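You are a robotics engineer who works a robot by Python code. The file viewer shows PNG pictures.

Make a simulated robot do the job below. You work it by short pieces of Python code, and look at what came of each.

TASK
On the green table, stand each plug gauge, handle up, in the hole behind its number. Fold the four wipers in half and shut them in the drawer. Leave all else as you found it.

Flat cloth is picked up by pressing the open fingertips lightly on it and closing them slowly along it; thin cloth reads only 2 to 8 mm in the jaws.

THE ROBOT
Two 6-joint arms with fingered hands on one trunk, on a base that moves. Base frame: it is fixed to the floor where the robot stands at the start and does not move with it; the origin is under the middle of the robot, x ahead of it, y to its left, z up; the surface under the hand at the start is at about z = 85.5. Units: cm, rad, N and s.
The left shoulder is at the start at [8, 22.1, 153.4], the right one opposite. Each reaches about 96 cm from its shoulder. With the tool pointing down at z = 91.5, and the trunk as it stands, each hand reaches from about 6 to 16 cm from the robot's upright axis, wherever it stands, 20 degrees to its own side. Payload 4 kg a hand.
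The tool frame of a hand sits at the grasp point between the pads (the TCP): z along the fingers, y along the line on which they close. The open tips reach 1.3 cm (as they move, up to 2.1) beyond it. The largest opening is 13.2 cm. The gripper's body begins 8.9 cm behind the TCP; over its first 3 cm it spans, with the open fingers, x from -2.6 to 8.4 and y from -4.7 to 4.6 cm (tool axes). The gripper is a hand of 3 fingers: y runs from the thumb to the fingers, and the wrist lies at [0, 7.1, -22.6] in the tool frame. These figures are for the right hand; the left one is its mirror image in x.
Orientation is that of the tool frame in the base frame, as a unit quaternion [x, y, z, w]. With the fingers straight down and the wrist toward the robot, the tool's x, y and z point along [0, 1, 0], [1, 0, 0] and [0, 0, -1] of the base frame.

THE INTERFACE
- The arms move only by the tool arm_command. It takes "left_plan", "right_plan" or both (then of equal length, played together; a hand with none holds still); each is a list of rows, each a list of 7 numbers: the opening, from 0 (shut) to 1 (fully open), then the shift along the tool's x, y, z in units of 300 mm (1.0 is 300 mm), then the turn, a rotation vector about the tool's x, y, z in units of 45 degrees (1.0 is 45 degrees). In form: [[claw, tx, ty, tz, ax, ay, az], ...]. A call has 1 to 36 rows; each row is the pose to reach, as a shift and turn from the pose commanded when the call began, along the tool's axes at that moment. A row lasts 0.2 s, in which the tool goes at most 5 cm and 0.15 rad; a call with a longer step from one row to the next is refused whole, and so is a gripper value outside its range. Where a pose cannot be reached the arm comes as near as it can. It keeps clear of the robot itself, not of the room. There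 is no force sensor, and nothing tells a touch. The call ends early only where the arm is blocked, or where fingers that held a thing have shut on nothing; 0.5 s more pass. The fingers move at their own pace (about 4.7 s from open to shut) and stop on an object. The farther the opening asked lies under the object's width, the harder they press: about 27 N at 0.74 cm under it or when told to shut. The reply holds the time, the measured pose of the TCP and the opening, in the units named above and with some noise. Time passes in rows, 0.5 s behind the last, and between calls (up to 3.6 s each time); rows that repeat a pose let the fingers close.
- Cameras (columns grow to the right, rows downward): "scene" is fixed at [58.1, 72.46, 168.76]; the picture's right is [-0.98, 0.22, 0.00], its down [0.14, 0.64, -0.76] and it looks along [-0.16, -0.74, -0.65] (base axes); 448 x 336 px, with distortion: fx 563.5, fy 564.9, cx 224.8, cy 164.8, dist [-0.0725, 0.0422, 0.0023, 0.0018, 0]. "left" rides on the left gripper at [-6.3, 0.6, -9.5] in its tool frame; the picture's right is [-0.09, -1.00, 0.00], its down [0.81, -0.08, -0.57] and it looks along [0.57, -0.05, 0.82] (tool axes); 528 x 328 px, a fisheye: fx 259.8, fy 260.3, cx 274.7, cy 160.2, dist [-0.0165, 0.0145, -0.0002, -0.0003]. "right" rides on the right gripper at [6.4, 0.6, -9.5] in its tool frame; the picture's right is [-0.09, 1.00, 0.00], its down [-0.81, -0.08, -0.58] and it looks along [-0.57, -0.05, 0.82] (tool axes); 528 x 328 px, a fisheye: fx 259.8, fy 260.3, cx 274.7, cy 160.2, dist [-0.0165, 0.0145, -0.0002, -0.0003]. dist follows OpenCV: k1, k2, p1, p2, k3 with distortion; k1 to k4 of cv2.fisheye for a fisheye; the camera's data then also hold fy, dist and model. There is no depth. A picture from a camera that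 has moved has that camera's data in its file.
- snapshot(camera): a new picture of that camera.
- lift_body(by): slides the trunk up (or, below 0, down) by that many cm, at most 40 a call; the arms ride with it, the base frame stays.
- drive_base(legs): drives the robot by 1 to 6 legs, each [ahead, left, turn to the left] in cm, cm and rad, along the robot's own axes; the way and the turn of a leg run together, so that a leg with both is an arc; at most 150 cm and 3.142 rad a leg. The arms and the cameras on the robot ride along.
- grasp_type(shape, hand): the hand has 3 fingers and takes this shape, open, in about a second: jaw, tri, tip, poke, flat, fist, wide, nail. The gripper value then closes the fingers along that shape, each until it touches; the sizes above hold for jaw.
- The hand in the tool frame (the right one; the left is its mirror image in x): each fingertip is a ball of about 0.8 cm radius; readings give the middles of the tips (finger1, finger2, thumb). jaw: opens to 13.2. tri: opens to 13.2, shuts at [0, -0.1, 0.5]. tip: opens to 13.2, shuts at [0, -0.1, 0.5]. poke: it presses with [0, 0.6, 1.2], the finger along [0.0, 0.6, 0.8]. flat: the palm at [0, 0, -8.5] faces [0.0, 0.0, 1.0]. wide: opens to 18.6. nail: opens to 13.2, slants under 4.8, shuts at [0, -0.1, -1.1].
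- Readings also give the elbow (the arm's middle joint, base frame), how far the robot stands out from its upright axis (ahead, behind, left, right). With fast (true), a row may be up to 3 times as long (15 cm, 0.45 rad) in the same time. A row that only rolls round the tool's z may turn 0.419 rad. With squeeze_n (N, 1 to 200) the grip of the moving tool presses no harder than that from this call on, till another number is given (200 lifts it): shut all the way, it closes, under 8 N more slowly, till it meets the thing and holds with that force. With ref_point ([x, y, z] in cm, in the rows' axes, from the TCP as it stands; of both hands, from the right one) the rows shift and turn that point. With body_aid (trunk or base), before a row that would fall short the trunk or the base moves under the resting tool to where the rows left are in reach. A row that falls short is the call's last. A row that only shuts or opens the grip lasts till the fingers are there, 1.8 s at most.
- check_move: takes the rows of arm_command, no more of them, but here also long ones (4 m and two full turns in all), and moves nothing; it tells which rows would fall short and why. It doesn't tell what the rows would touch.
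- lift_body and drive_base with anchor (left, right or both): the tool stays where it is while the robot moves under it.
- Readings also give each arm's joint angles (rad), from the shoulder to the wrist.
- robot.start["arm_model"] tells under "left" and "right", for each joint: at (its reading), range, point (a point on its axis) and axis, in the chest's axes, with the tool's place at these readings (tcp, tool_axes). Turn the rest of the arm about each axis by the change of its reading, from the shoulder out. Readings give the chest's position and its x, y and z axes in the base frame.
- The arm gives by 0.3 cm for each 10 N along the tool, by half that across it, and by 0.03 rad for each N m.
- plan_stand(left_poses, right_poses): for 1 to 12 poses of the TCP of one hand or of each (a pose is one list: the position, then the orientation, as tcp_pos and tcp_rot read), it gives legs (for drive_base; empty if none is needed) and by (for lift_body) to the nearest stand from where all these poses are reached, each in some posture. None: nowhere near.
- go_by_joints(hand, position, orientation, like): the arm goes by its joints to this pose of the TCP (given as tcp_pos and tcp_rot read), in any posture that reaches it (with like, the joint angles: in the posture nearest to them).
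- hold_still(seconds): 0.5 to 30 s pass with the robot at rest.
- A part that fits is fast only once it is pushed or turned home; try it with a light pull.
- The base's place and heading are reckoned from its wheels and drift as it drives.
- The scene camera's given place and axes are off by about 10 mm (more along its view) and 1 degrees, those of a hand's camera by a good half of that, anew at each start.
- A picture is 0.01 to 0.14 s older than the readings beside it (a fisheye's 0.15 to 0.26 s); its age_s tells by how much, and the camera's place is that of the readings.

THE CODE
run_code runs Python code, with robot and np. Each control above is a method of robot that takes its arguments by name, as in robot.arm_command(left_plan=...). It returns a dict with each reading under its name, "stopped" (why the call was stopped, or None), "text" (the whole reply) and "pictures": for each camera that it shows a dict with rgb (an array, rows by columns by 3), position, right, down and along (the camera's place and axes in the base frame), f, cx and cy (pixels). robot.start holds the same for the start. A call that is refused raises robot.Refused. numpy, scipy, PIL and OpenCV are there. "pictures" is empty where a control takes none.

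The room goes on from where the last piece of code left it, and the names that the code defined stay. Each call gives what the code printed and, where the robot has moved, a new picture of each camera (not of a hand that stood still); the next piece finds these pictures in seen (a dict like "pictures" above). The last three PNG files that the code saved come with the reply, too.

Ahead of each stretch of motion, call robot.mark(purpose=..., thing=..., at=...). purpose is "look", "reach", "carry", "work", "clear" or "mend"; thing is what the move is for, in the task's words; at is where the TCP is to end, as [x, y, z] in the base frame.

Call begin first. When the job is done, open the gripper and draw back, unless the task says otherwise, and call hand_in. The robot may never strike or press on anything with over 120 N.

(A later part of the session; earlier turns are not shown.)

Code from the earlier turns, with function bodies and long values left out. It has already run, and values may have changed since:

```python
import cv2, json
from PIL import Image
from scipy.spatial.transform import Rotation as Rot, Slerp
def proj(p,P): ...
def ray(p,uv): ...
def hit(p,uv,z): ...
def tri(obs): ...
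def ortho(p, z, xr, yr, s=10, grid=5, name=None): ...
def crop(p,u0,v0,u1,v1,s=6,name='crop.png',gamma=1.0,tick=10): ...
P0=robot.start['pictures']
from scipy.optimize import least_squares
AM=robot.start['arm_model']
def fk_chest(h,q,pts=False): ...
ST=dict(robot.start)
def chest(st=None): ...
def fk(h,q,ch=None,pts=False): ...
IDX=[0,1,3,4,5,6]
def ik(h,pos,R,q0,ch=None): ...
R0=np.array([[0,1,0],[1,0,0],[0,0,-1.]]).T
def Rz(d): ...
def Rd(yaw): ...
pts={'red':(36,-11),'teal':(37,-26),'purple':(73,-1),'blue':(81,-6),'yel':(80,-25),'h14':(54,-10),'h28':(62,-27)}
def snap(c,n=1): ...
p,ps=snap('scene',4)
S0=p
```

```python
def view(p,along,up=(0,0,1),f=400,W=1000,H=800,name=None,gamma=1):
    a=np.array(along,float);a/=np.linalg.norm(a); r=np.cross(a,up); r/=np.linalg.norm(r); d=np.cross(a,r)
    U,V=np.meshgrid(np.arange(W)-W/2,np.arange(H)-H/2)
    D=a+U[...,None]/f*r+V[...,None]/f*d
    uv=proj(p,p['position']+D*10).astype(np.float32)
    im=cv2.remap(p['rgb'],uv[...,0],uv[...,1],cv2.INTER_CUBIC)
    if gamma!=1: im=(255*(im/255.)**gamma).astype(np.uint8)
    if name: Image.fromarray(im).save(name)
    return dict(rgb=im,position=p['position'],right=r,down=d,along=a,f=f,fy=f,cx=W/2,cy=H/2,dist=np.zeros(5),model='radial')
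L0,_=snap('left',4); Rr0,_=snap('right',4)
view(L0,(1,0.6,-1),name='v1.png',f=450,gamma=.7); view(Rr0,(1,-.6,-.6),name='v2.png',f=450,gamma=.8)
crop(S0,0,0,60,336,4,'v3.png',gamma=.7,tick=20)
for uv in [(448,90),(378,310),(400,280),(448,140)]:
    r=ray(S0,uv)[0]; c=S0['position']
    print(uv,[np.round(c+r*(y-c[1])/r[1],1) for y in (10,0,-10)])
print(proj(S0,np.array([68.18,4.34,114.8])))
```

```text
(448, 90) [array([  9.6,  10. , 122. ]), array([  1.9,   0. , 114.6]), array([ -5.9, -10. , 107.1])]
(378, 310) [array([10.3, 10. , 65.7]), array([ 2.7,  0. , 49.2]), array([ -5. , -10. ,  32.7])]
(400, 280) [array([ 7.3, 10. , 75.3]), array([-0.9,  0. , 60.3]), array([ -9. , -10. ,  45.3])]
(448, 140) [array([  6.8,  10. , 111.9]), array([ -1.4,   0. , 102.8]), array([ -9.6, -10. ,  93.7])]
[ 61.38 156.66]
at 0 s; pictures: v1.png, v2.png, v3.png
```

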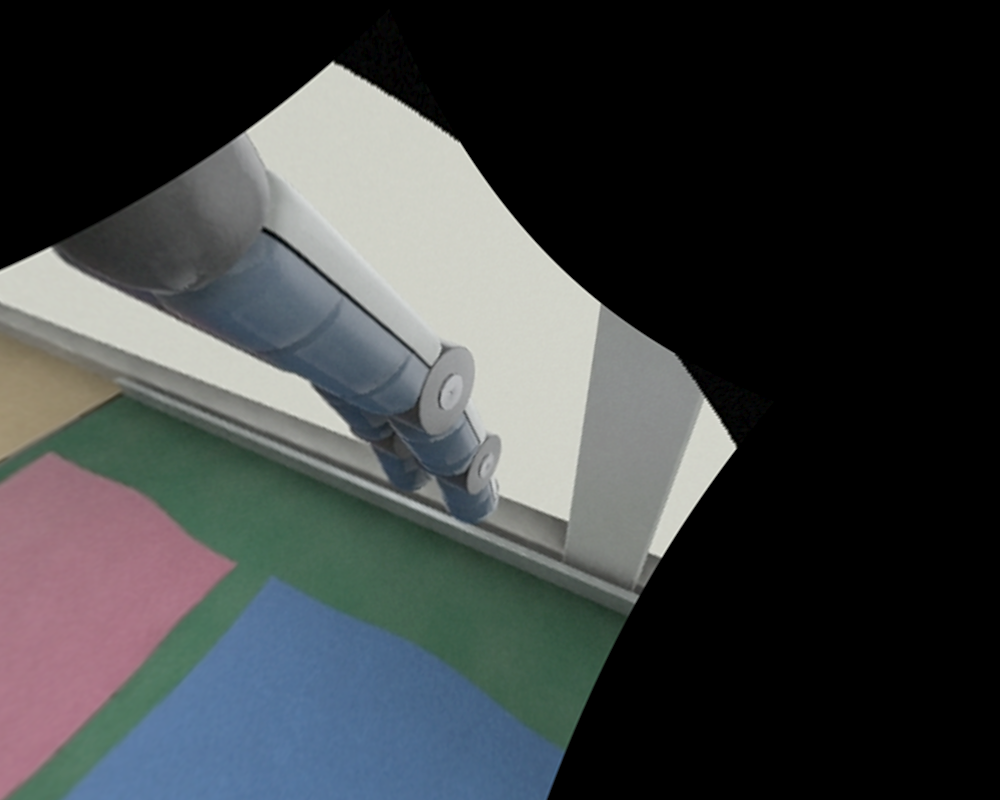

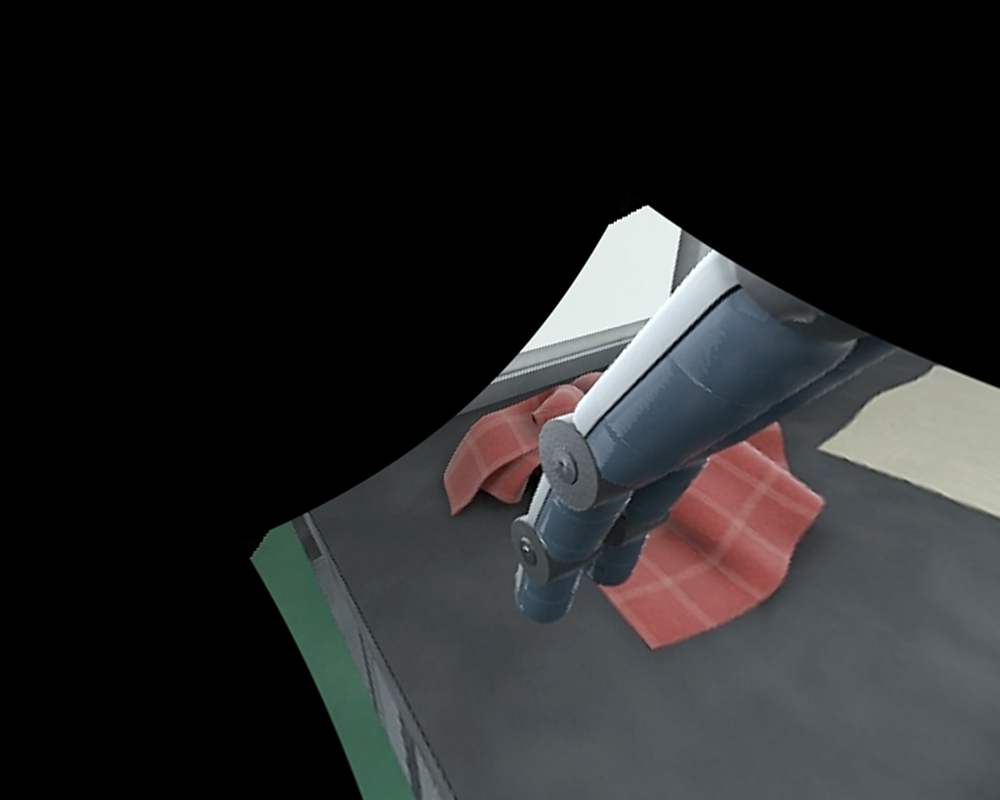

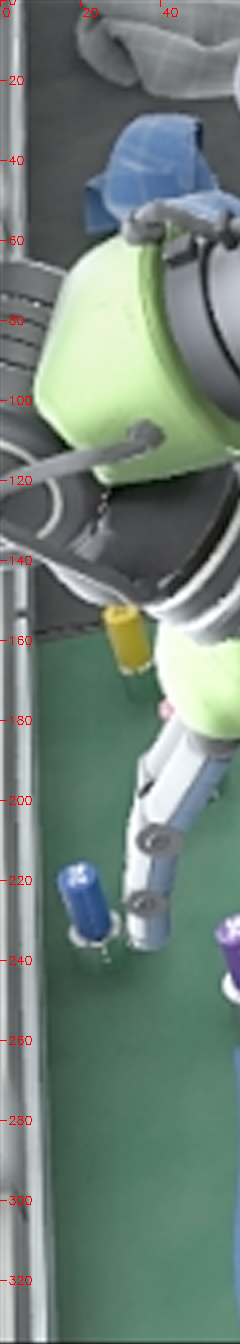

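```python
def ch_at(dz=0,dx=0,dy=0):
    c,C=chest(); return c+np.array([dx,dy,dz]),C
pts={'red':(36,-11),'teal':(37,-26),'purple':(73.5,-1),'blue':(81.5,-6.5),'yel':(80.5,-26),'h14':(54,-10),'h28':(62,-27)}
for dz in (0,-10,-18):
  for yaw in (90,120,140,160):
    print('dz',dz,'yaw',yaw)
    for n,xy in pts.items():
        q,e=ik('right',np.r_[xy,91],Rd(yaw),[0.,.5,0,1,-.7,-1.2,-1.8],ch_at(dz))
        T,A,J=fk('right',q,ch_at(dz),True)
        print('  ',n,q,round(e,1),'elb',J[3])
```

```text
dz 0 yaw 90
   red [-0.58 -0.13  0.    1.74 -0.62 -1.97 -1.14] 0.0 elb [  7.19 -22.61 115.76]
   teal [-0.11 -0.24  0.    1.84 -0.7  -1.67 -1.51] 0.0 elb [  2.89 -22.64 116.1 ]
   purple [-0.4   0.94  0.    0.21 -0.64 -1.35 -0.96] 7.8 elb [ 38.    -9.42 134.45]
   blue [-0.29  0.96  0.    0.21 -0.68 -1.24 -1.02] 12.0 elb [ 39.61 -12.69 135.19]
   yel [-0.03  0.94  0.    0.21 -0.75 -1.13 -1.2 ] 8.9 elb [ 40.59 -20.98 134.54]
   h14 [-0.39  0.33  0.    1.18 -0.65 -1.78 -1.23] 0.0 elb [ 22.68 -15.97 119.27]
   h28 [-0.04  0.48  0.    0.96 -0.7  -1.49 -1.45] 0.0 elb [ 28.65 -21.26 121.92]
dz 0 yaw 120
   red [-0.61 -0.22  0.    1.83 -0.7  -1.66 -1.53] 0.0 elb [  4.4  -24.62 116.01]
   teal [-0.09 -0.33  0.    1.92 -0.65 -1.31 -1.93] 0.0 elb [ -0.66 -22.84 116.77]
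   purple [-0.41  0.92  0.    0.21 -0.78 -1.08 -1.32] 5.4 elb [ 37.55  -9.35 133.81]
   blue [-0.29  0.95  0.    0.21 -0.81 -0.96 -1.38] 9.6 elb [ 39.27 -12.76 134.57]
   yel [-0.02  0.93  0.    0.21 -0.82 -0.83 -1.59] 6.5 elb [ 40.25 -21.31 133.94]
   h14 [-0.41  0.22  0.    1.34 -0.7  -1.49 -1.65] 0.0 elb [ 19.08 -17.34 117.73]
   h28 [-0.02  0.36  0.    1.15 -0.65 -1.2  -1.92] 0.0 elb [ 24.6  -21.69 119.6 ]
dz 0 yaw 140
   red [-0.61 -0.28  0.    1.88 -0.68 -1.42 -1.8 ] 0.0 elb [  2.39 -25.97 116.37]
   teal [-0.03 -0.39  0.    1.96 -0.51 -1.07 -2.29] 0.0 elb [ -2.61 -22.37 117.27]
   purple [-0.4   0.91  0.    0.21 -0.81 -0.87 -1.58] 3.8 elb [ 37.44  -9.71 133.42]
   blue [-0.28  0.93  0.    0.21 -0.82 -0.76 -1.66] 8.1 elb [ 39.17 -13.19 134.2 ]
   yel [-0.    0.92  0.    0.21 -0.76 -0.62 -1.92] 5.2 elb [ 40.07 -21.96 133.63]
   h14 [-0.39  0.16  0.    1.42 -0.64 -1.28 -1.96] 0.0 elb [ 16.91 -18.44 117.  ]
   h28 [ 0.01  0.3   0.    1.24 -0.5  -1.02 -2.3 ] 0.0 elb [ 22.56 -22.2  118.67]
dz 0 yaw 160
   red [-0.56 -0.34  0.    1.93 -0.58 -1.18 -2.11] 0.0 elb [  0.41 -26.89 116.84]
   teal [ 0.07 -0.42  0.    1.98 -0.23 -0.9  -2.78] 0.0 elb [ -3.73 -21.3  117.63]
   purple [-0.38  0.9   0.    0.21 -0.75 -0.66 -1.91] 2.4 elb [ 37.51 -10.4  133.1 ]
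   blue [-0.26  0.93  0.    0.21 -0.72 -0.55 -2.02] 6.9 elb [ 39.19 -13.9  133.92]
   yel [ 0.03  0.91  0.    0.21 -0.49 -0.43 -2.44] 4.4 elb [ 39.94 -22.89 133.44]
   h14 [-0.35  0.1   0.    1.49 -0.49 -1.08 -2.32] 0.0 elb [ 15.19 -19.44 116.54]
   h28 [ 0.05  0.26  0.    1.29 -0.25 -0.88 -2.75] 0.0 elb [ 21.31 -22.79 118.18]
dz -10 yaw 90
   red [-0.51 -0.18  0.    2.03 -0.67 -2.01 -1.34] 4.4 elb [  5.26 -23.63 105.88]
   teal [-0.11 -0.22  0.    2.12 -0.74 -1.89 -1.71] 0.0 elb [  3.63 -22.56 106.01]
   purple [-0.4   1.07  0.    0.21 -0.63 -1.51 -1.05] 4.2 elb [ 39.87  -8.48 128.61]
   blue [-0.29  1.08  0.    0.21 -0.66 -1.39 -1.11] 8.4 elb [ 41.42 -11.98 129.24]
   yel [-0.04  1.07  0.    0.21 -0.72 -1.28 -1.31] 5.2 elb [ 42.66 -20.73 128.69]
   h14 [-0.39  0.33  0.    1.48 -0.71 -2.01 -1.42] 0.0 elb [ 22.5  -16.05 109.18]
   h28 [-0.04  0.45  0.    1.3  -0.71 -1.73 -1.65] 0.0 elb [ 27.7  -21.3  111.31]
dz -10 yaw 120
   red [-0.61 -0.2   0.    2.1  -0.74 -1.88 -1.72] 0.0 elb [  5.03 -24.18 105.92]
   teal [-0.09 -0.32  0.    2.2  -0.62 -1.55 -2.1 ] 0.0 elb [ -0.11 -22.79 106.64]
   purple [-0.41  1.05  0.    0.21 -0.74 -1.24 -1.44] 1.5 elb [ 39.54  -8.29 128.08]
   blue [-0.3   1.07  0.    0.21 -0.75 -1.11 -1.5 ] 5.8 elb [ 41.19 -11.99 128.7 ]
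   yel [-0.03  1.05  0.    0.21 -0.74 -0.98 -1.73] 2.6 elb [ 42.46 -21.08 128.2 ]
   h14 [-0.41  0.23  0.    1.62 -0.7  -1.71 -1.84] 0.0 elb [ 19.29 -17.25 107.81]
   h28 [-0.02  0.35  0.    1.45 -0.6  -1.44 -2.1 ] 0.0 elb [ 24.31 -21.7  109.46]
dz -10 yaw 140
   red [-0.61 -0.26  0.    2.16 -0.67 -1.65 -1.98] 0.0 elb [  2.94 -25.59 106.26]
   teal [-0.03 -0.38  0.    2.24 -0.45 -1.33 -2.43] 0.0 elb [ -2.21 -22.36 107.16]
   purple [-0.4   0.96  0.    0.38 -0.7  -1.1  -1.79] 0.0 elb [ 38.24  -9.19 125.  ]
   blue [-0.28  1.06  0.    0.21 -0.73 -0.9  -1.8 ] 4.1 elb [ 41.18 -12.42 128.4 ]
   yel [-0.01  1.05  0.    0.21 -0.63 -0.78 -2.08] 1.1 elb [ 42.37 -21.8  127.98]
   h14 [-0.39  0.17  0.    1.7  -0.61 -1.51 -2.13] 0.0 elb [ 17.31 -18.27 107.12]
   h28 [ 0.01  0.29  0.    1.53 -0.44 -1.28 -2.44] 0.0 elb [ 22.53 -22.2  108.66]
dz -10 yaw 160
   red [-0.56 -0.33  0.    2.21 -0.54 -1.43 -2.28] 0.0 elb [  0.86 -26.6  106.71]
   teal [ 0.07 -0.41  0.    2.27 -0.19 -1.19 -2.85] 0.0 elb [ -3.45 -21.32 107.54]
   purple [-0.38  0.8   0.    0.69 -0.53 -1.   -2.23] 0.0 elb [ 35.48 -11.11 120.1 ]
   blue [-0.26  1.05  0.    0.21 -0.59 -0.7  -2.18] 2.8 elb [ 41.3  -13.2  128.18]
   yel [ 0.02  1.04  0.    0.21 -0.37 -0.61 -2.58] 0.2 elb [ 42.31 -22.87 127.85]
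   h14 [-0.35  0.12  0.    1.76 -0.44 -1.34 -2.46] 0.0 elb [ 15.73 -19.24 106.66]
   h28 [ 0.05  0.26  0.    1.57 -0.21 -1.17 -2.83] 0.0 elb [ 21.41 -22.79 108.22]
dz -18 yaw 90
   red [-0.46 -0.22  0.    2.24 -0.71 -2.01 -1.5 ] 8.5 elb [  4.08 -24.04  98.  ]
   teal [-0.09 -0.17  0.    2.3  -0.79 -2.01 -1.89] 1.5 elb [  5.34 -22.32  97.84]
   purple [-0.41  1.17  0.    0.21 -0.63 -1.64 -1.12] 2.0 elb [ 41.09  -7.89 124.3 ]
   blue [-0.3   1.18  0.    0.21 -0.66 -1.51 -1.19] 6.3 elb [ 42.59 -11.53 124.81]
   yel [-0.04  1.17  0.    0.21 -0.7  -1.4  -1.4 ] 3.0 elb [ 44.   -20.58 124.37]
   h14 [-0.37  0.33  0.    1.64 -0.76 -2.01 -1.57] 4.4 elb [ 22.77 -16.33 101.24]
   h28 [-0.04  0.49  0.    1.47 -0.74 -1.89 -1.8 ] 0.0 elb [ 28.94 -21.25 104.11]
dz -18 yaw 120
   red [-0.6  -0.15  0.    2.28 -0.79 -2.01 -1.91] 1.3 elb [  6.59 -23.04  97.79]
   teal [-0.09 -0.24  0.    2.39 -0.63 -1.76 -2.26] 0.0 elb [  2.84 -22.53  98.11]
   purple [-0.41  1.    0.    0.54 -0.7  -1.48 -1.64] 0.0 elb [ 38.77  -8.58 118.37]
   blue [-0.3   1.17  0.    0.21 -0.72 -1.22 -1.59] 3.5 elb [ 42.44 -11.5  124.38]
   yel [-0.03  1.16  0.    0.21 -0.69 -1.1  -1.83] 0.2 elb [ 43.91 -20.94 124.03]
   h14 [-0.41  0.29  0.    1.78 -0.73 -1.87 -1.99] 0.0 elb [ 21.18 -16.44 100.58]
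   h28 [-0.02  0.4   0.    1.62 -0.6  -1.62 -2.22] 0.0 elb [ 25.96 -21.66 102.31]
dz -18 yaw 140
   red [-0.61 -0.18  0.    2.34 -0.7  -1.85 -2.15] 0.0 elb [  5.4  -23.89  97.88]
   teal [-0.03 -0.3   0.    2.43 -0.44 -1.57 -2.55] 0.0 elb [  0.67 -22.28  98.47]
   purple [-0.4   0.86  0.    0.81 -0.63 -1.36 -2.  ] 0.0 elb [ 36.44  -9.96 113.88]
   blue [-0.29  1.17  0.    0.21 -0.67 -1.02 -1.9 ] 1.8 elb [ 42.51 -11.94 124.17]
   yel [-0.01  0.96  0.    0.63 -0.5  -1.07 -2.31] 0.0 elb [ 40.84 -21.78 116.95]
   h14 [-0.39  0.23  0.    1.86 -0.61 -1.69 -2.26] 0.0 elb [ 19.4  -17.42  99.82]
   h28 [ 0.01  0.35  0.    1.69 -0.42 -1.47 -2.53] 0.0 elb [ 24.36 -22.21 101.49]
dz -18 yaw 160
   red [-0.56 -0.25  0.    2.39 -0.54 -1.66 -2.41] 0.0 elb [  3.35 -25.02  98.15]
   teal [ 0.07 -0.33  0.    2.46 -0.18 -1.45 -2.9 ] 0.0 elb [ -0.64 -21.51  98.76]
   purple [-0.38  0.78  0.    0.97 -0.47 -1.22 -2.37] 0.0 elb [ 34.97 -11.32 111.41]
   blue [-0.26  1.16  0.    0.21 -0.52 -0.83 -2.28] 0.4 elb [ 42.69 -12.76 124.04]
   yel [ 0.02  0.89  0.    0.76 -0.25 -0.99 -2.75] 0.0 elb [ 39.48 -22.8  114.71]
   h14 [-0.35  0.19  0.    1.92 -0.43 -1.54 -2.55] 0.0 elb [ 17.98 -18.41  99.28]
   h28 [ 0.05  0.32  0.    1.73 -0.19 -1.38 -2.88] 0.0 elb [ 23.36 -22.9  101.03]
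at 0 s; pictures: none, as the robot has not moved
```

```python
CMD={h:[np.array(ST[h+'_tcp_pos'],float),R0.copy()] for h in('left','right')}
GR={'left':1.0,'right':1.0}
LOG=[]
def meas(h,st=None):
    st=st or ST
    return np.array(st[h+'_tcp_pos'],float),Rot.from_quat(st[h+'_tcp_rot']).as_matrix()
def upd(r):
    for k,v in r.items():
        if k not in('pictures','text'): ST[k]=v
    LOG.append({k:v for k,v in r.items() if k not in('pictures',)})
def path(h,wps,v=3.6,w=0.125,blend=4.0,ease=2,start=None,nmin=1):
    """wps: list of (pos,R); returns list of (pos,R) rows on a path with rounded corners and eased ends"""
    s0=start or CMD[h]
    P=[np.array(s0[0],float)]+[np.array(p,float) for p,_ in wps]; Rs=[s0[1]]+[R for _,R in wps]
    d=[max(np.linalg.norm(P[i+1]-P[i])/v,Rot.from_matrix(Rs[i].T@Rs[i+1]).magnitude()/w,1e-3) for i in range(len(wps))]
    T=np.r_[0,np.cumsum(d)]; sl=Slerp(T,Rot.from_matrix(np.array(Rs))); P=np.array(P)
    def lin(t): return np.array([np.interp(t,T,P[:,k]) for k in range(3)])
    def pos(t):
        for i in range(1,len(P)-1):
            b=min(blend/v,d[i-1]*.5,d[i]*.5)
            if abs(t-T[i])<b:
                u=(t-T[i]+b)/(2*b); return (1-u)**2*lin(T[i]-b)+2*u*(1-u)*P[i]+u*u*lin(T[i]+b)
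        return lin(t)
    n=max(int(np.ceil(T[-1]+ease)),nmin)
    k=np.arange(n)+.5; sp=np.minimum(1,np.minimum(k,n-k)/max(ease,1e-6)); s=np.cumsum(sp); s=s/s[-1]*T[-1]
    return [(pos(t),sl(min(t,T[-1])).as_matrix()) for t in s]
def rows(h,poses,g):
    p0,R_=CMD[h]; g=np.broadcast_to(g,(len(poses),))
    return [[float(np.clip(gi,0,1))]+list(map(float,R_.T@(p-p0)/30))+list(map(float,Rot.from_matrix(R_.T@R).as_rotvec()/(np.pi/4))) for (p,R),gi in zip(poses,g)]
def simik(h,poses,q=None,ch=None,every=3):
    q=np.array(ST[h+'_joint angles'] if q is None else q)
    for i,(p,R) in enumerate(poses):
        q,e=ik(h,p,R,q,ch)
        if i%every==0 or i==len(poses)-1 or e>0.3:
            J=fk(h,q,ch,True)[2]; print(i,p.round(1),q,'err',round(e,2),'elb',J[3].round(0),'wr',J[5].round(0))
    return q
def status():
    for h in('left','right'):
        p,R=meas(h); print(h,p,'dcmd',(p-CMD[h][0]).round(2),'rot',np.degrees(Rot.from_matrix(R@CMD[h][1].T).as_rotvec()).round(2),'w',ST[h+'_width'],'q',ST[h+'_joint angles'])
    print('t',ST['t'],'chest',ST['chest position'],'base',ST['robot x, y, heading'],'out',ST['stands out'])
def play(left=None,right=None,gl=None,gr=None,quiet=False,**kw):
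    pl={'left':left,'right':right}; gs={'left':gl,'right':gr}
    n=max(len(x) for x in pl.values() if x is not None)
    for h in pl:
        if pl[h] is not None:
            g=GR[h] if gs[h] is None else gs[h]; g=np.atleast_1d(np.array(g,float))
            gs[h]=np.r_[g,np.full(n-len(g),g[-1])]
            pl[h]=list(pl[h])+[pl[h][-1]]*(n-len(pl[h]))
    nch=int(np.ceil(n/36)); cuts=np.linspace(0,n,nch+1).round().astype(int)
    for a,b in zip(cuts[:-1],cuts[1:]):
        args={h+'_plan':rows(h,pl[h][a:b],gs[h][a:b]) for h in pl if pl[h] is not None}
        r=robot.arm_command(**args,**kw); upd(r)
        for h in pl:
            if pl[h] is not None: CMD[h]=[np.array(pl[h][b-1][0],float),pl[h][b-1][1].copy()]; GR[h]=float(gs[h][b-1])
        if r['stopped']:
            print('STOPPED',r['stopped']); print(r['text']); break
    if not quiet: status()
    return r
def chk(h,poses,g=None):
    r=robot.check_move(**{h+'_plan':rows(h,poses[:36],GR[h] if g is None else g)}); print(r['text']); return r
def Rt(axis,d): return Rot.from_euler(axis,d,degrees=True).as_matrix()
Lw=[((62,28,104),Rd(50)),((42,50,102),Rd(120)),((8,56,100),Rd(200)@Rt('y',18))]
LP=path('left',Lw,v=4.2,w=.14,blend=12)
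print(len(LP)); simik('left',LP); chk('left',LP)
print(hit(L0,(1395/3,750/3),85.5),hit(L0,(1395/3,750/3),80))
```

```text
28
0 [ 67.3  11.4 105.3] [-0.16  1.18  0.    0.06  0.13 -1.93  0.19] err 0.0 elb [ 44.  16. 143.] wr [ 74.  12. 128.]
1 [ 66.7  13.4 105.1] [-0.12  1.18  0.    0.03  0.17 -1.91  0.25] err 0.67 elb [ 44.  18. 143.] wr [ 74.  14. 127.]
2 [ 65.8  16.1 104.9] [-0.06  1.17  0.    0.03  0.22 -1.91  0.33] err 1.62 elb [ 44.  20. 142.] wr [ 75.  18. 127.]
3 [ 65.   18.8 104.7] [-0.01  1.16  0.    0.03  0.27 -1.9   0.41] err 2.51 elb [ 44.  22. 142.] wr [ 74.  22. 126.]
4 [ 64.1  21.4 104.5] [ 0.05  1.16  0.    0.03  0.32 -1.88  0.48] err 3.36 elb [ 44.  24. 142.] wr [ 74.  25. 126.]
5 [ 63.   24.1 104.3] [ 0.11  1.15  0.    0.03  0.37 -1.87  0.55] err 4.28 elb [ 44.  26. 141.] wr [ 74.  29. 125.]
6 [ 61.7  26.7 104.1] [ 0.17  1.13  0.    0.03  0.41 -1.85  0.62] err 5.3 elb [ 43.  28. 141.] wr [ 73.  33. 124.]
7 [ 60.1  29.2 103.9] [ 0.23  1.12  0.    0.03  0.45 -1.83  0.69] err 6.4 elb [ 43.  30. 141.] wr [ 72.  37. 123.]
8 [ 58.3  31.7 103.7] [ 0.29  1.11  0.    0.03  0.49 -1.82  0.75] err 7.57 elb [ 42.  32. 140.] wr [ 70.  41. 123.]
9 [ 56.3  34.2 103.4] [ 0.36  1.1   0.    0.03  0.52 -1.8   0.81] err 8.8 elb [ 41.  34. 140.] wr [ 68.  45. 122.]
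10 [ 54.1  36.7 103.2] [ 0.43  1.08  0.    0.03  0.55 -1.78  0.86] err 10.03 elb [ 40.  37. 139.] wr [ 66.  49. 121.]
11 [ 51.9  39.1 103. ] [ 0.5   1.07  0.    0.03  0.57 -1.76  0.91] err 11.14 elb [ 38.  39. 139.] wr [ 64.  53. 120.]
12 [ 49.7  41.5 102.8] [ 0.58  1.05  0.    0.03  0.6  -1.74  0.96] err 12.1 elb [ 37.  41. 138.] wr [ 61.  56. 119.]
13 [ 47.5  43.9 102.5] [ 0.66  1.04  0.    0.03  0.62 -1.71  1.  ] err 12.93 elb [ 35.  43. 138.] wr [ 58.  60. 118.]
14 [ 45.1  46.1 102.3] [ 0.73  1.03  0.    0.03  0.64 -1.69  1.04] err 13.8 elb [ 33.  45. 137.] wr [ 54.  64. 118.]
15 [ 42.5  47.9 102.1] [ 0.81  1.02  0.    0.03  0.66 -1.67  1.08] err 14.76 elb [ 31.  47. 137.] wr [ 51.  67. 117.]
16 [ 39.8  49.4 101.9] [ 0.89  1.    0.    0.03  0.68 -1.65  1.13] err 15.49 elb [ 29.  48. 136.] wr [ 46.  70. 116.]
17 [ 36.9  50.5 101.7] [ 0.97  0.99  0.    0.03  0.7  -1.65  1.17] err 16.03 elb [ 27.  50. 136.] wr [ 42.  72. 115.]
18 [ 33.8  51.4 101.5] [ 1.06  0.97  0.    0.03  0.72 -1.65  1.21] err 16.65 elb [ 24.  51. 135.] wr [ 37.  74. 114.]
19 [ 30.6  52.  101.3] [ 1.15  0.95  0.    0.03  0.74 -1.65  1.25] err 17.3 elb [ 21.  52. 135.] wr [ 32.  76. 113.]
20 [ 27.4  52.6 101.1] [ 1.25  0.93  0.    0.03  0.75 -1.65  1.29] err 17.79 elb [ 18.  53. 134.] wr [ 27.  77. 112.]
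21 [ 24.1  53.2 100.9] [ 1.34  0.92  0.    0.03  0.76 -1.65  1.33] err 18.09 elb [ 15.  53. 134.] wr [ 21.  78. 111.]
22 [ 20.9  53.7 100.8] [ 1.44  0.9   0.    0.03  0.76 -1.64  1.37] err 18.2 elb [ 12.  54. 133.] wr [ 15.  79. 110.]
23 [ 17.7  54.3 100.6] [ 1.54  0.9   0.    0.03  0.76 -1.63  1.41] err 18.12 elb [  9.  54. 133.] wr [ 10.  79. 110.]
24 [ 14.5  54.9 100.4] [ 1.64  0.89  0.    0.03  0.76 -1.62  1.46] err 17.87 elb [  6.  54. 133.] wr [  4.  79. 109.]
25 [ 11.2  55.4 100.2] [ 1.73  0.89  0.    0.03  0.76 -1.61  1.51] err 17.45 elb [  3.  53. 133.] wr [ -1.  78. 109.]
26 [  8.8  55.9 100. ] [ 1.8   0.89  0.    0.03  0.75 -1.59  1.54] err 17.04 elb [  1.  53. 133.] wr [ -5.  77. 109.]
27 [  8.  56. 100.] [ 1.82  0.9   0.    0.03  0.75 -1.59  1.56] err 16.88 elb [  0.  53. 133.] wr [ -6.  77. 110.]
left hand would fall short: row 2, 3, 4, 5, 6, 7, 8, 9, 10, 11, 12, 13, 14, 15, 16, 17, 18, 19, 20, 21, 22, 23, 24, 25, 26, 27, 28 (row 2: joint 3 at its end (1 is at the shoulder); short by 2.2 cm and 0.105 rad; another posture of the arm reaches the last pose; with body_aid the robot looks for a place from which the rows are in reach)
left fingertips at the last pose, as now bent (base frame): [[0.3, 54.5, 99.5], [1.1, 52.4, 100.3], [14.7, 58.6, 100.0]]
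[12.85 49.62 85.5 ] [ 2.46 58.12 80.  ]
at 0 s; pictures: scene
```

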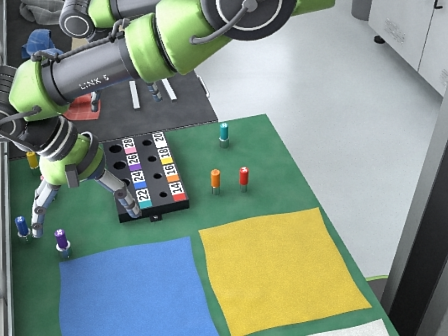

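```python
def jsim(h,q1,n=10,q0=None,ch=None):
    q0=np.array(ST[h+'_joint angles'] if q0 is None else q0)
    for s in np.linspace(0,1,n+1):
        T,A,J=fk(h,q0+(q1-q0)*s,ch,True); print(round(s,2),T.round(1),'z',A[:,2],'y',A[:,1],'elb',J[3].round(0),'wr',J[5].round(0))
for tilt in (18,-18):
    Rl=Rd(200)@Rt('y',tilt); print(tilt,Rl[:,2], Rl@np.array([.57,-.05,.82]))
Rl=Rd(205)@Rt('y',18); pl=np.array([6,52,99.])
q,e=ik('left',pl,Rl,[1.5,0.2,0,1.5,-.6,-1.4,-2]); print(q,e); jsim('left',q)
```

```text
18 [ 0.11 -0.29 -0.95] [ 0.32 -0.73 -0.6 ]
-18 [-0.11  0.29 -0.95] [ 0.15 -0.25 -0.96]
[ 0.7  -0.82  0.    2.34 -0.27 -0.79 -3.  ] 26.769128955002856
0.0 [ 67.2  10.8 105.7] z [ 0. -0. -1.] y [1. 0. 0.] elb [ 44.  16. 144.] wr [ 74.  11. 128.]
0.1 [68.8 14.  98.9] z [ 0.13 -0.17 -0.98] y [ 0.97 -0.16  0.16] elb [ 42.  19. 136.] wr [ 73.  17. 122.]
0.2 [68.1 17.5 93.4] z [ 0.23 -0.32 -0.92] y [ 0.89 -0.32  0.33] elb [ 38.  22. 130.] wr [ 69.  22. 117.]
0.3 [65.1 21.  89.3] z [ 0.28 -0.43 -0.86] y [ 0.74 -0.47  0.48] elb [ 32.  24. 125.] wr [ 64.  27. 112.]
0.4 [60.1 24.2 86.2] z [ 0.28 -0.5  -0.82] y [ 0.54 -0.62  0.57] elb [ 26.  25. 120.] wr [ 57.  31. 109.]
0.5 [53.6 27.  84.3] z [ 0.25 -0.53 -0.81] y [ 0.3  -0.75  0.58] elb [ 18.  25. 117.] wr [ 50.  34. 107.]
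0.6 [46.1 29.3 83.6] z [ 0.19 -0.51 -0.84] y [ 0.06 -0.85  0.52] elb [ 11.  23. 116.] wr [ 42.  35. 106.]
0.7 [38.3 31.3 84.3] z [ 0.13 -0.42 -0.9 ] y [-0.18 -0.9   0.4 ] elb [  4.  20. 116.] wr [ 34.  35. 107.]
0.8 [30.7 33.1 86.7] z [ 0.05 -0.28 -0.96] y [-0.38 -0.89  0.24] elb [ -2.  16. 118.] wr [ 27.  33. 110.]
0.9 [23.8 34.8 91.1] z [-0.02 -0.08 -1.  ] y [-0.56 -0.82  0.08] elb [ -7.  11. 121.] wr [ 20.  31. 114.]
1.0 [17.7 36.5 97.7] z [-0.09  0.16 -0.98] y [-0.7  -0.71 -0.05] elb [-11.   6. 125.] wr [ 15.  28. 120.]
at 0 s; pictures: none, as the robot has not moved
```

```python
def iks(h,pos,R,ch=None,n=24,seed=0):
    rg=np.array(AM[h]['range']); rs=np.random.RandomState(seed); out=[]
    for _ in range(n):
        q0=rg[:,0]+(rg[:,1]-rg[:,0])*rs.rand(7); q0[1]=rs.uniform(-.2,.8); q0[3]=rs.uniform(.8,2)
        q,e=ik(h,pos,R,q0,ch)
        if e<.05 and not any(np.abs(q-o).max()<.05 for o in out): out.append(q)
    return out
sol=iks('left',pl,Rl); print(sol)
q=min(sol,key=lambda q:np.abs(q-np.array(ST['left_joint angles'])).sum()); jsim('left',q); qL=q
```

```text
[]
Traceback (most recent call last):
  File "code9", line 10, in <module>
    q=min(sol,key=lambda q:np.abs(q-np.array(ST['left_joint angles'])).sum()); jsim('left',q); qL=q
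ValueError: min() iterable argument is empty
at 0 s; pictures: none, as the robot has not moved
```

```python
for p_,yaw,t in [((6,56,99),205,0),((8,60,99),205,10),((10,60,99),200,18),((12,58,99),195,18),((10,64,99),205,18),((4,62,99),185,18)]:
    R_=Rd(yaw)@Rt('y',t); q,e=ik('left',np.array(p_,float),R_,[1.6,0.1,0,1.6,.6,-1.4,1.9])
    J=fk('left',q,None,True)[2]; print(p_,yaw,t,q,round(e,2),'elb',J[3].round(0),'wr',J[5].round(0))
```

```text
(6, 56, 99) 205 0 [ 1.84 -0.15  0.    2.    0.69 -1.68  1.88] 0.0 elb [  8.  20. 116.] wr [ -0.  53. 122.]
(8, 60, 99) 205 10 [ 1.78  0.04  0.    1.79  0.73 -1.75  2.03] 0.0 elb [  7.  27. 116.] wr [ -0.  61. 121.]
(10, 60, 99) 200 18 [ 1.74  0.12  0.    1.67  0.78 -1.85  2.07] 0.0 elb [  7.  30. 117.] wr [  1.  64. 120.]
(12, 58, 99) 195 18 [ 1.68  0.08  0.    1.72  0.78 -1.88  2.05] 0.0 elb [  7.  29. 116.] wr [  3.  63. 120.]
(10, 64, 99) 205 18 [ 1.73  0.21  0.    1.55  0.77 -1.77  2.12] 0.0 elb [  6.  33. 118.] wr [  1.  67. 120.]
(4, 62, 99) 185 18 [ 1.81  0.26  0.    1.48  0.73 -2.01  1.77] 1.16 elb [  5.  35. 118.] wr [ -3.  68. 120.]
at 0 s; pictures: none, as the robot has not moved
```

```python
pl=np.array([8,60,101.]); Rl=Rd(203)@Rt('y',14)
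qL,e=ik('left',pl,Rl,[1.6,0.1,0,1.6,.6,-1.4,1.9]); print(qL,e); jsim('left',qL)
print('cam',pl+Rl@np.array([-6.3,.6,-9.5]))
```

```text
[ 1.78  0.09  0.    1.78  0.77 -1.85  2.08] 1.515927263995076e-14
0.0 [ 67.2  10.8 105.7] z [ 0. -0. -1.] y [1. 0. 0.] elb [ 44.  16. 144.] wr [ 74.  11. 128.]
0.1 [ 69.   22.6 103.4] z [ 0.04  0.06 -1.  ] y [0.93 0.36 0.06] elb [ 43.  23. 140.] wr [ 75.  24. 126.]
0.2 [ 67.7  34.5 101.5] z [ 0.03  0.12 -0.99] y [0.74 0.66 0.1 ] elb [ 41.  29. 136.] wr [ 72.  37. 125.]
0.3 [63.5 45.4 99.9] z [-0.01  0.16 -0.99] y [0.45 0.88 0.14] elb [ 36.  35. 132.] wr [ 67.  48. 123.]
0.4 [56.8 54.5 98.7] z [-0.07  0.16 -0.98] y [0.1  0.98 0.15] elb [ 31.  39. 129.] wr [ 59.  58. 122.]
0.5 [48.4 61.4 97.9] z [-0.12  0.13 -0.98] y [-0.25  0.96  0.15] elb [ 26.  41. 126.] wr [ 49.  65. 121.]
0.6 [39.1 65.6 97.5] z [-0.16  0.06 -0.99] y [-0.57  0.81  0.14] elb [ 20.  41. 123.] wr [ 39.  70. 121.]
0.7 [29.7 67.2 97.5] z [-0.16 -0.03 -0.99] y [-0.82  0.56  0.12] elb [ 15.  40. 121.] wr [ 27.  72. 121.]
0.8 [21.1 66.5 98.1] z [-0.11 -0.12 -0.99] y [-0.96  0.26  0.08] elb [ 11.  37. 119.] wr [ 17.  71. 121.]
0.9 [13.7 63.9 99.3] z [-0.03 -0.19 -0.98] y [-1.   -0.08  0.04] elb [  8.  33. 118.] wr [  7.  68. 122.]
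1.0 [  8.  60. 101.] z [ 0.09 -0.22 -0.97] y [-0.92 -0.39 -0.  ] elb [  6.  29. 116.] wr [ -1.  62. 123.]
cam [  4.16  67.51 108.69]
at 0 s; pictures: none, as the robot has not moved
```

```python
nW=np.array([.997,.077,0])
pm=np.array([50,34,101.]); Rm=Rd(85)
qm,e=ik('left',pm,Rm,[.4,0.3,0,1.4,.6,-1.6,1.]); print(qm,e); jsim('left',qm)
q0=np.array(ST['left_joint angles']); print([round(fk('left',q0+(qm-q0)*s,None,True)[2][5]@nW,1) for s in np.linspace(0,1,11)])
LP=path('left',[((32,54,101),Rd(145)),(pl,Rl)],v=4.2,w=.14,blend=14,start=(pm,Rm)); print(len(LP)); simik('left',LP,qm)
```

```text
[ 0.4   0.22  0.    1.6   0.69 -2.01  1.35] 2.6177447913331084
0.0 [ 67.2  10.8 105.7] z [ 0. -0. -1.] y [1. 0. 0.] elb [ 44.  16. 144.] wr [ 74.  11. 128.]
0.1 [ 68.3  13.8 103.7] z [ 0.04  0.02 -1.  ] y [0.99 0.17 0.04] elb [ 43.  18. 140.] wr [ 74.  15. 127.]
0.2 [ 68.7  16.9 102.1] z [ 0.06  0.03 -1.  ] y [0.94 0.32 0.07] elb [ 42.  20. 137.] wr [ 74.  18. 125.]
0.3 [ 68.4  19.9 100.6] z [ 0.07  0.05 -1.  ] y [0.88 0.47 0.09] elb [ 40.  22. 133.] wr [ 73.  22. 124.]
0.4 [67.5 22.9 99.5] z [ 0.08  0.06 -0.99] y [0.79 0.61 0.1 ] elb [ 38.  24. 130.] wr [ 71.  26. 123.]
0.5 [65.9 25.6 98.7] z [ 0.08  0.07 -0.99] y [0.68 0.72 0.11] elb [ 35.  25. 128.] wr [ 69.  29. 122.]
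0.6 [63.7 28.  98.1] z [ 0.08  0.07 -0.99] y [0.57 0.82 0.1 ] elb [ 32.  26. 125.] wr [ 66.  32. 121.]
0.7 [61.1 30.1 97.9] z [ 0.07  0.07 -1.  ] y [0.44 0.89 0.09] elb [ 29.  27. 123.] wr [ 63.  35. 121.]
0.8 [58.  31.6 98.1] z [ 0.06  0.06 -1.  ] y [0.31 0.95 0.07] elb [ 26.  27. 121.] wr [ 59.  37. 121.]
0.9 [54.5 32.7 98.6] z [ 0.05  0.04 -1.  ] y [0.17 0.98 0.05] elb [ 22.  27. 119.] wr [ 55.  39. 121.]
1.0 [50.8 33.3 99.5] z [ 0.04  0.02 -1.  ] y [0.04 1.   0.02] elb [ 19.  27. 118.] wr [ 50.  40. 122.]
[np.float64(74.8), np.float64(75.4), np.float64(75.2), np.float64(74.4), np.float64(73.0), np.float64(70.9), np.float64(68.3), np.float64(65.1), np.float64(61.5), np.float64(57.5), np.float64(53.2)]
17
0 [ 49.4  34.7 101. ] [ 0.42  0.2   0.    1.62  0.7  -2.01  1.37] err 2.47 elb [ 18.  27. 117.] wr [ 49.  41. 122.]
1 [ 47.6  36.7 101. ] [ 0.49  0.17  0.    1.67  0.71 -2.01  1.41] err 2.01 elb [ 17.  27. 117.] wr [ 47.  43. 123.]
2 [ 45.2  39.3 101. ] [ 0.58  0.14  0.    1.72  0.72 -2.01  1.46] err 1.38 elb [ 15.  27. 117.] wr [ 44.  46. 123.]
3 [ 42.8  42.  101. ] [ 0.68  0.11  0.    1.76  0.73 -2.01  1.51] err 0.73 elb [ 14.  27. 117.] wr [ 40.  48. 123.]
6 [ 35.5  49.5 101. ] [ 0.96  0.06  0.    1.84  0.74 -1.96  1.62] err 0.0 elb [ 11.  27. 116.] wr [ 31.  55. 124.]
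9 [ 27.1  54.7 101. ] [ 1.24  0.03  0.    1.86  0.76 -1.9   1.76] err 0.0 elb [ 10.  27. 116.] wr [ 21.  59. 123.]
12 [ 17.6  57.6 101. ] [ 1.52  0.04  0.    1.85  0.78 -1.88  1.92] err 0.0 elb [  8.  27. 116.] wr [ 10.  61. 123.]
15 [  8.8  59.8 101. ] [ 1.76  0.09  0.    1.78  0.77 -1.86  2.06] err 0.0 elb [  7.  29. 116.] wr [  0.  62. 123.]
16 [  8.  60. 101.] [ 1.78  0.09  0.    1.78  0.77 -1.85  2.08] err 0.0 elb [  6.  29. 116.] wr [ -1.  62. 123.]
at 0 s; pictures: none, as the robot has not moved
```

```python
pm=np.array([46,38,99.5]); Rm=Rd(110)
qm,e=ik('left',pm,Rm,[.4,0.3,0,1.4,.6,-1.6,1.]); print(qm,e)
print([(round(fk('left',q0+(qm-q0)*s,None,True)[2][5]@nW,1),round(fk('left',q0+(qm-q0)*s)[0][2],1)) for s in np.linspace(0,1,11)])
LP=path('left',[((30,54,101),Rd(155)),(pl,Rl)],v=4.2,w=.14,blend=14,start=(pm,Rm)); qe=simik('left',LP,qm,every=5)
def quat(R): return [float(x) for x in Rot.from_matrix(R).as_quat()]
def gbj(h,p,R,like=None):
    kw={} if like is None else {'like':[float(x) for x in like]}
    r=robot.go_by_joints(hand=h,position=[float(x) for x in p],orientation=quat(R),**kw); upd(r); CMD[h]=[np.array(p,float),R.copy()]
    if r['stopped']: print('STOPPED',r['text'])
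    return r
def mark(purpose,thing,at): robot.mark(purpose=purpose,thing=thing,at=[round(float(x),1) for x in at])
if e<.05:
    mark('look','the drawer (and out of the way of the plug gauges)',pl)
    r=gbj('left',pm,Rm,qm); status()
    if not r['stopped'] and np.linalg.norm(meas('left')[0]-pm)<1:
        Lm,_=snap('left',2)
        play(left=LP)
```

```text
[ 0.57  0.12  0.    1.72  0.73 -1.91  1.58] 6.627383410263327e-12
[(np.float64(74.8), np.float64(105.7)), (np.float64(75.5), np.float64(103.4)), (np.float64(75.2), np.float64(101.5)), (np.float64(74.1), np.float64(99.8)), (np.float64(72.1), np.float64(98.6)), (np.float64(69.3), np.float64(97.6)), (np.float64(65.8), np.float64(97.1)), (np.float64(61.7), np.float64(97.0)), (np.float64(57.1), np.float64(97.4)), (np.float64(52.1), np.float64(98.2)), (np.float64(46.9), np.float64(99.5))]
0 [45.3 38.7 99.6] [ 0.59  0.11  0.    1.74  0.73 -1.91  1.59] err 0.0 elb [ 14.  26. 117.] wr [ 43.  45. 122.]
5 [ 31.7  51.3 100.7] [ 1.08 -0.01  0.    1.9   0.73 -1.84  1.76] err 0.0 elb [ 10.  25. 116.] wr [ 26.  55. 123.]
10 [ 15.   58.1 101. ] [ 1.6   0.03  0.    1.85  0.77 -1.86  1.98] err 0.0 elb [  8.  27. 116.] wr [  7.  61. 123.]
13 [  8.  60. 101.] [ 1.78  0.09  0.    1.78  0.77 -1.85  2.08] err 0.0 elb [  6.  29. 116.] wr [ -1.  62. 123.]
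left [46.01 38.01 99.45] dcmd [ 0.01  0.01 -0.05] rot [ 0.11  0.02 -0.08] w 13.19 q [0.569, 0.11, 0.0, 1.733, 0.73, -1.916, 1.581]
right [ 59.14 -36.86  93.34] dcmd [-0.04  0.05  0.04] rot [0.08 0.24 0.  ] w 13.19 q [0.25, 0.712, 0.0, 0.627, -0.176, -2.016, -0.271]
t 4.0 chest [0.42, -0.0, 153.47] base [-0.44, 0.03, -0.0] out [72.0, 29.0, 51.0, 42.0]
left [  8.01  60.   101.04] dcmd [0.01 0.   0.04] rot [ 0.04 -0.21  0.03] w 13.19 q [1.789, 0.094, 0.0, 1.777, 0.771, -1.854, 2.075]
right [ 59.12 -36.82  93.38] dcmd [-0.06  0.09  0.08] rot [0.   0.16 0.  ] w 13.19 q [0.25, 0.719, 0.0, 0.614, -0.176, -2.012, -0.269]
t 7.3 chest [0.28, 0.06, 153.47] base [-0.44, 0.03, -0.0] out [72.0, 29.0, 71.0, 42.0]
at 7 s; pictures: scene, left
```

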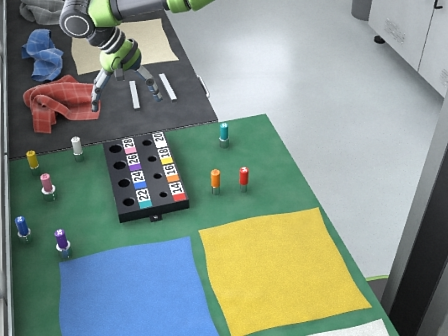

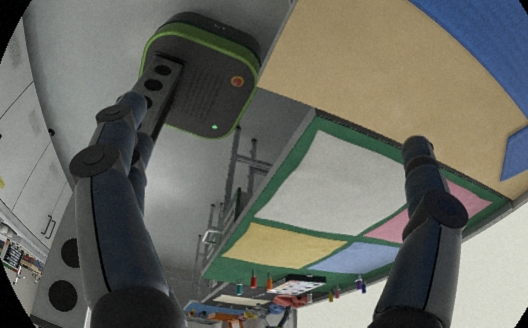

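```python
L1,_=snap('left',6); S1,_=snap('scene',6)
V1=view(L1,(0.28,-1,-.45),f=900,W=1300,H=950,name='v1.png',gamma=.65)
crop(S1,0,110,270,280,5,'c1.png')
V2=view(L1,(0.0,-.7,-1),f=500,W=1100,H=900,name='v2.png',gamma=.7)
print(L1['position'])
```

```text
[  4.15  67.53 108.69]
at 7 s; pictures: v1.png, c1.png, v2.png
```

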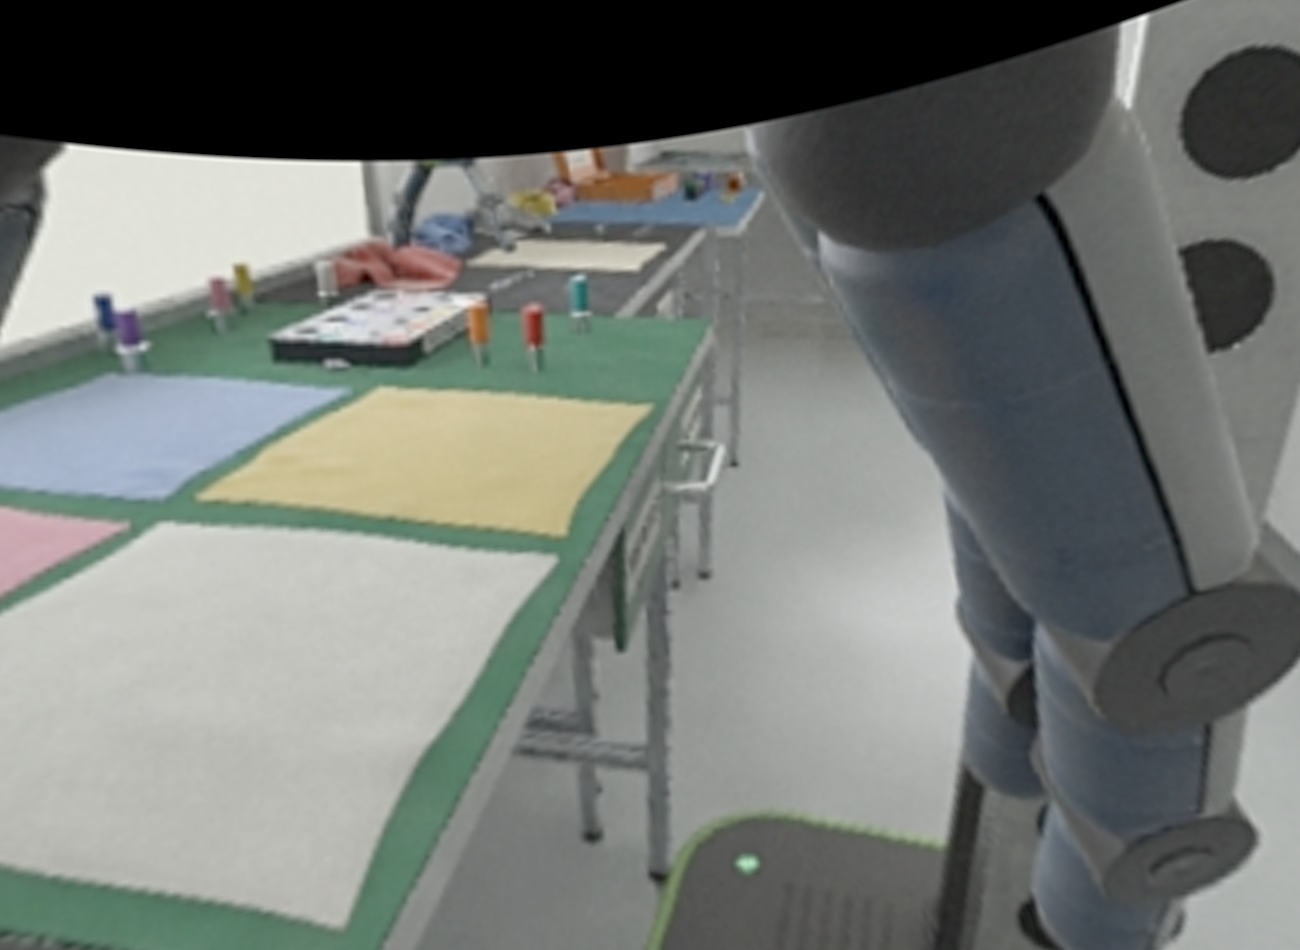

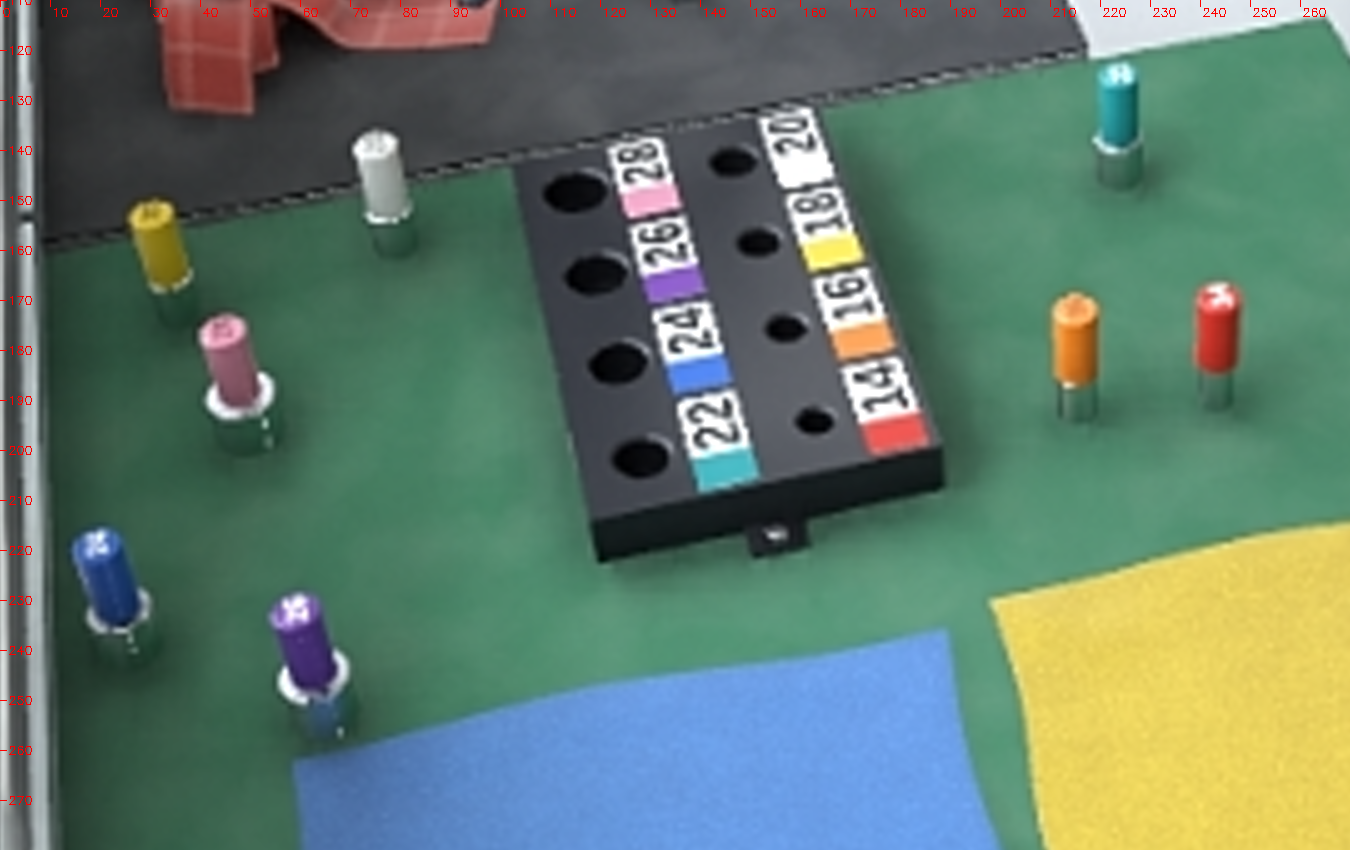

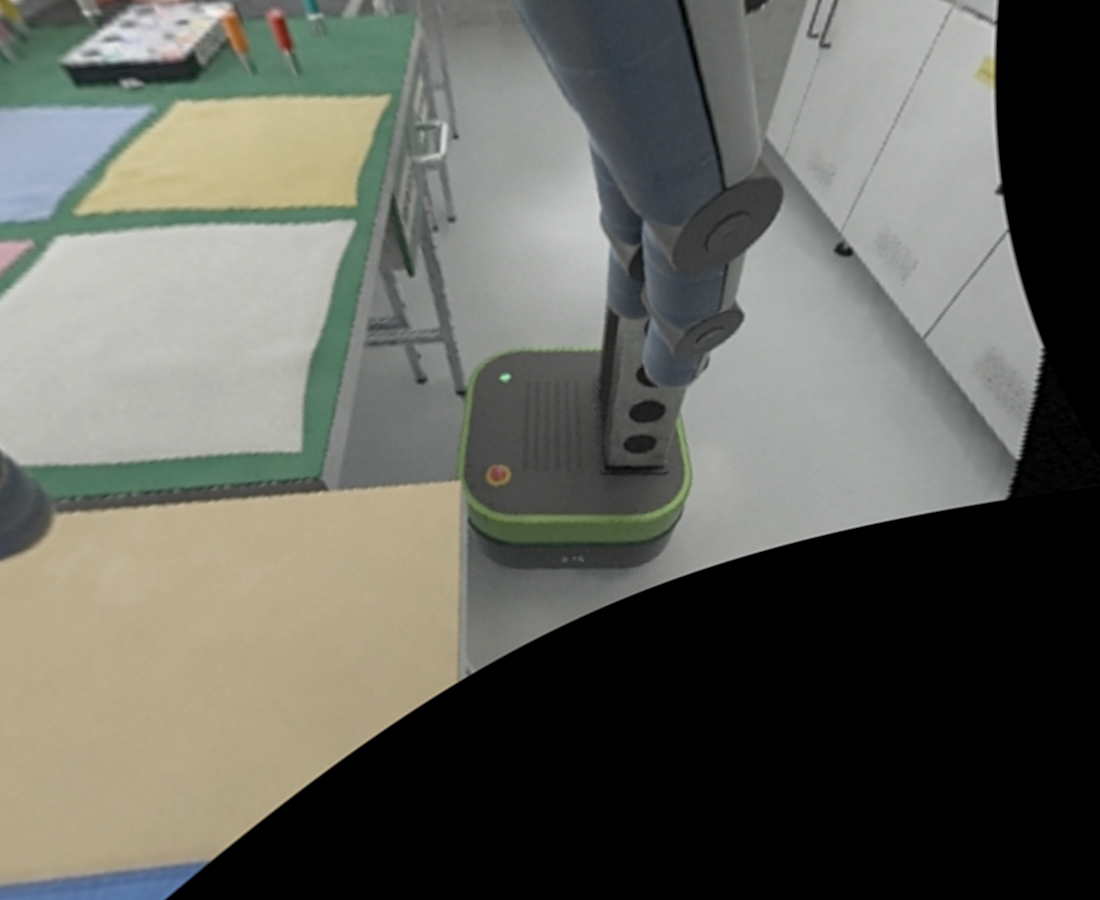

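```python
for z in (20,25,30): print('base',z,hit(V2,[(463,450),(690,470),(560,348),(560,525),(605,468),(668,470)],z).round(1).tolist())
print('legs',hit(V2,[(461,393),(421,381)],0))
print('table',hit(V2,[(324,478),(415,17),(460,482)],85.5))
print('wipers',hit(V2,[(303,451),(356,221),(52,236),(357,206),(391,96),(176,101),(76,214)],85.5))
def hitplane(p,uv,n,d):
    r=ray(p,uv); t=(d-p['position']@n)/(r@n); return p['position']+r*t[:,None]
for d in (22.5,23.5): print('front',d,hitplane(V1,[(620,530),(624,652),(667,487),(683,447)],nW,d).round(1).tolist())
for d in (18,19.5): print('handle',d,hitplane(V1,[(708,484),(721,446)],nW,d).round(1).tolist())
ortho(L1,85.5,(5,90),(-45,75),name='o1.png'); ortho(Lm,85.5,(5,90),(-20,100),name='o2.png')
crop(L1,190,130,270,290,8,'c1.png',gamma=.6)
```

```text
base 20 [[23.0, 5.4, 20.0], [-25.3, 10.6, 20.0], [1.6, -26.0, 20.0], [2.2, 23.4, 20.0], [-7.5, 10.1, 20.0], [-20.7, 10.6, 20.0]]
base 25 [[21.9, 8.9, 25.0], [-23.7, 13.8, 25.0], [1.8, -20.7, 25.0], [2.3, 25.9, 25.0], [-6.8, 13.3, 25.0], [-19.3, 13.8, 25.0]]
base 30 [[20.9, 12.4, 30.0], [-22.0, 17.0, 30.0], [1.9, -15.5, 30.0], [2.4, 28.4, 30.0], [-6.2, 16.6, 30.0], [-17.9, 17.0, 30.0]]
legs [[ 29.81 -28.62   0.  ]
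 [ 42.04 -33.29   0.  ]]
table [[ 16.46  53.16  85.5 ]
 [ 23.56 -24.69  85.5 ]
 [  9.03  53.41  85.5 ]]
wipers [[18.11 51.37 85.5 ]
 [20.32 28.   85.5 ]
 [44.4  30.18 85.5 ]
 [20.75 25.69 85.5 ]
 [22.    2.8  85.5 ]
 [45.55  4.14 85.5 ]
 [44.23 26.94 85.5 ]]
front 22.5 [[21.5, 13.3, 79.8], [21.6, 12.6, 69.0], [23.0, -5.6, 74.8], [23.7, -14.6, 75.2]]
front 23.5 [[22.9, 9.2, 77.6], [22.9, 8.4, 66.0], [24.4, -11.1, 72.2], [25.2, -20.9, 72.7]]
handle 18 [[18.1, -0.3, 78.0], [18.8, -9.1, 78.0]]
handle 19.5 [[20.5, -12.0, 72.6], [21.3, -22.3, 72.6]]
at 7 s; pictures: o1.png, o2.png, c1.png
```

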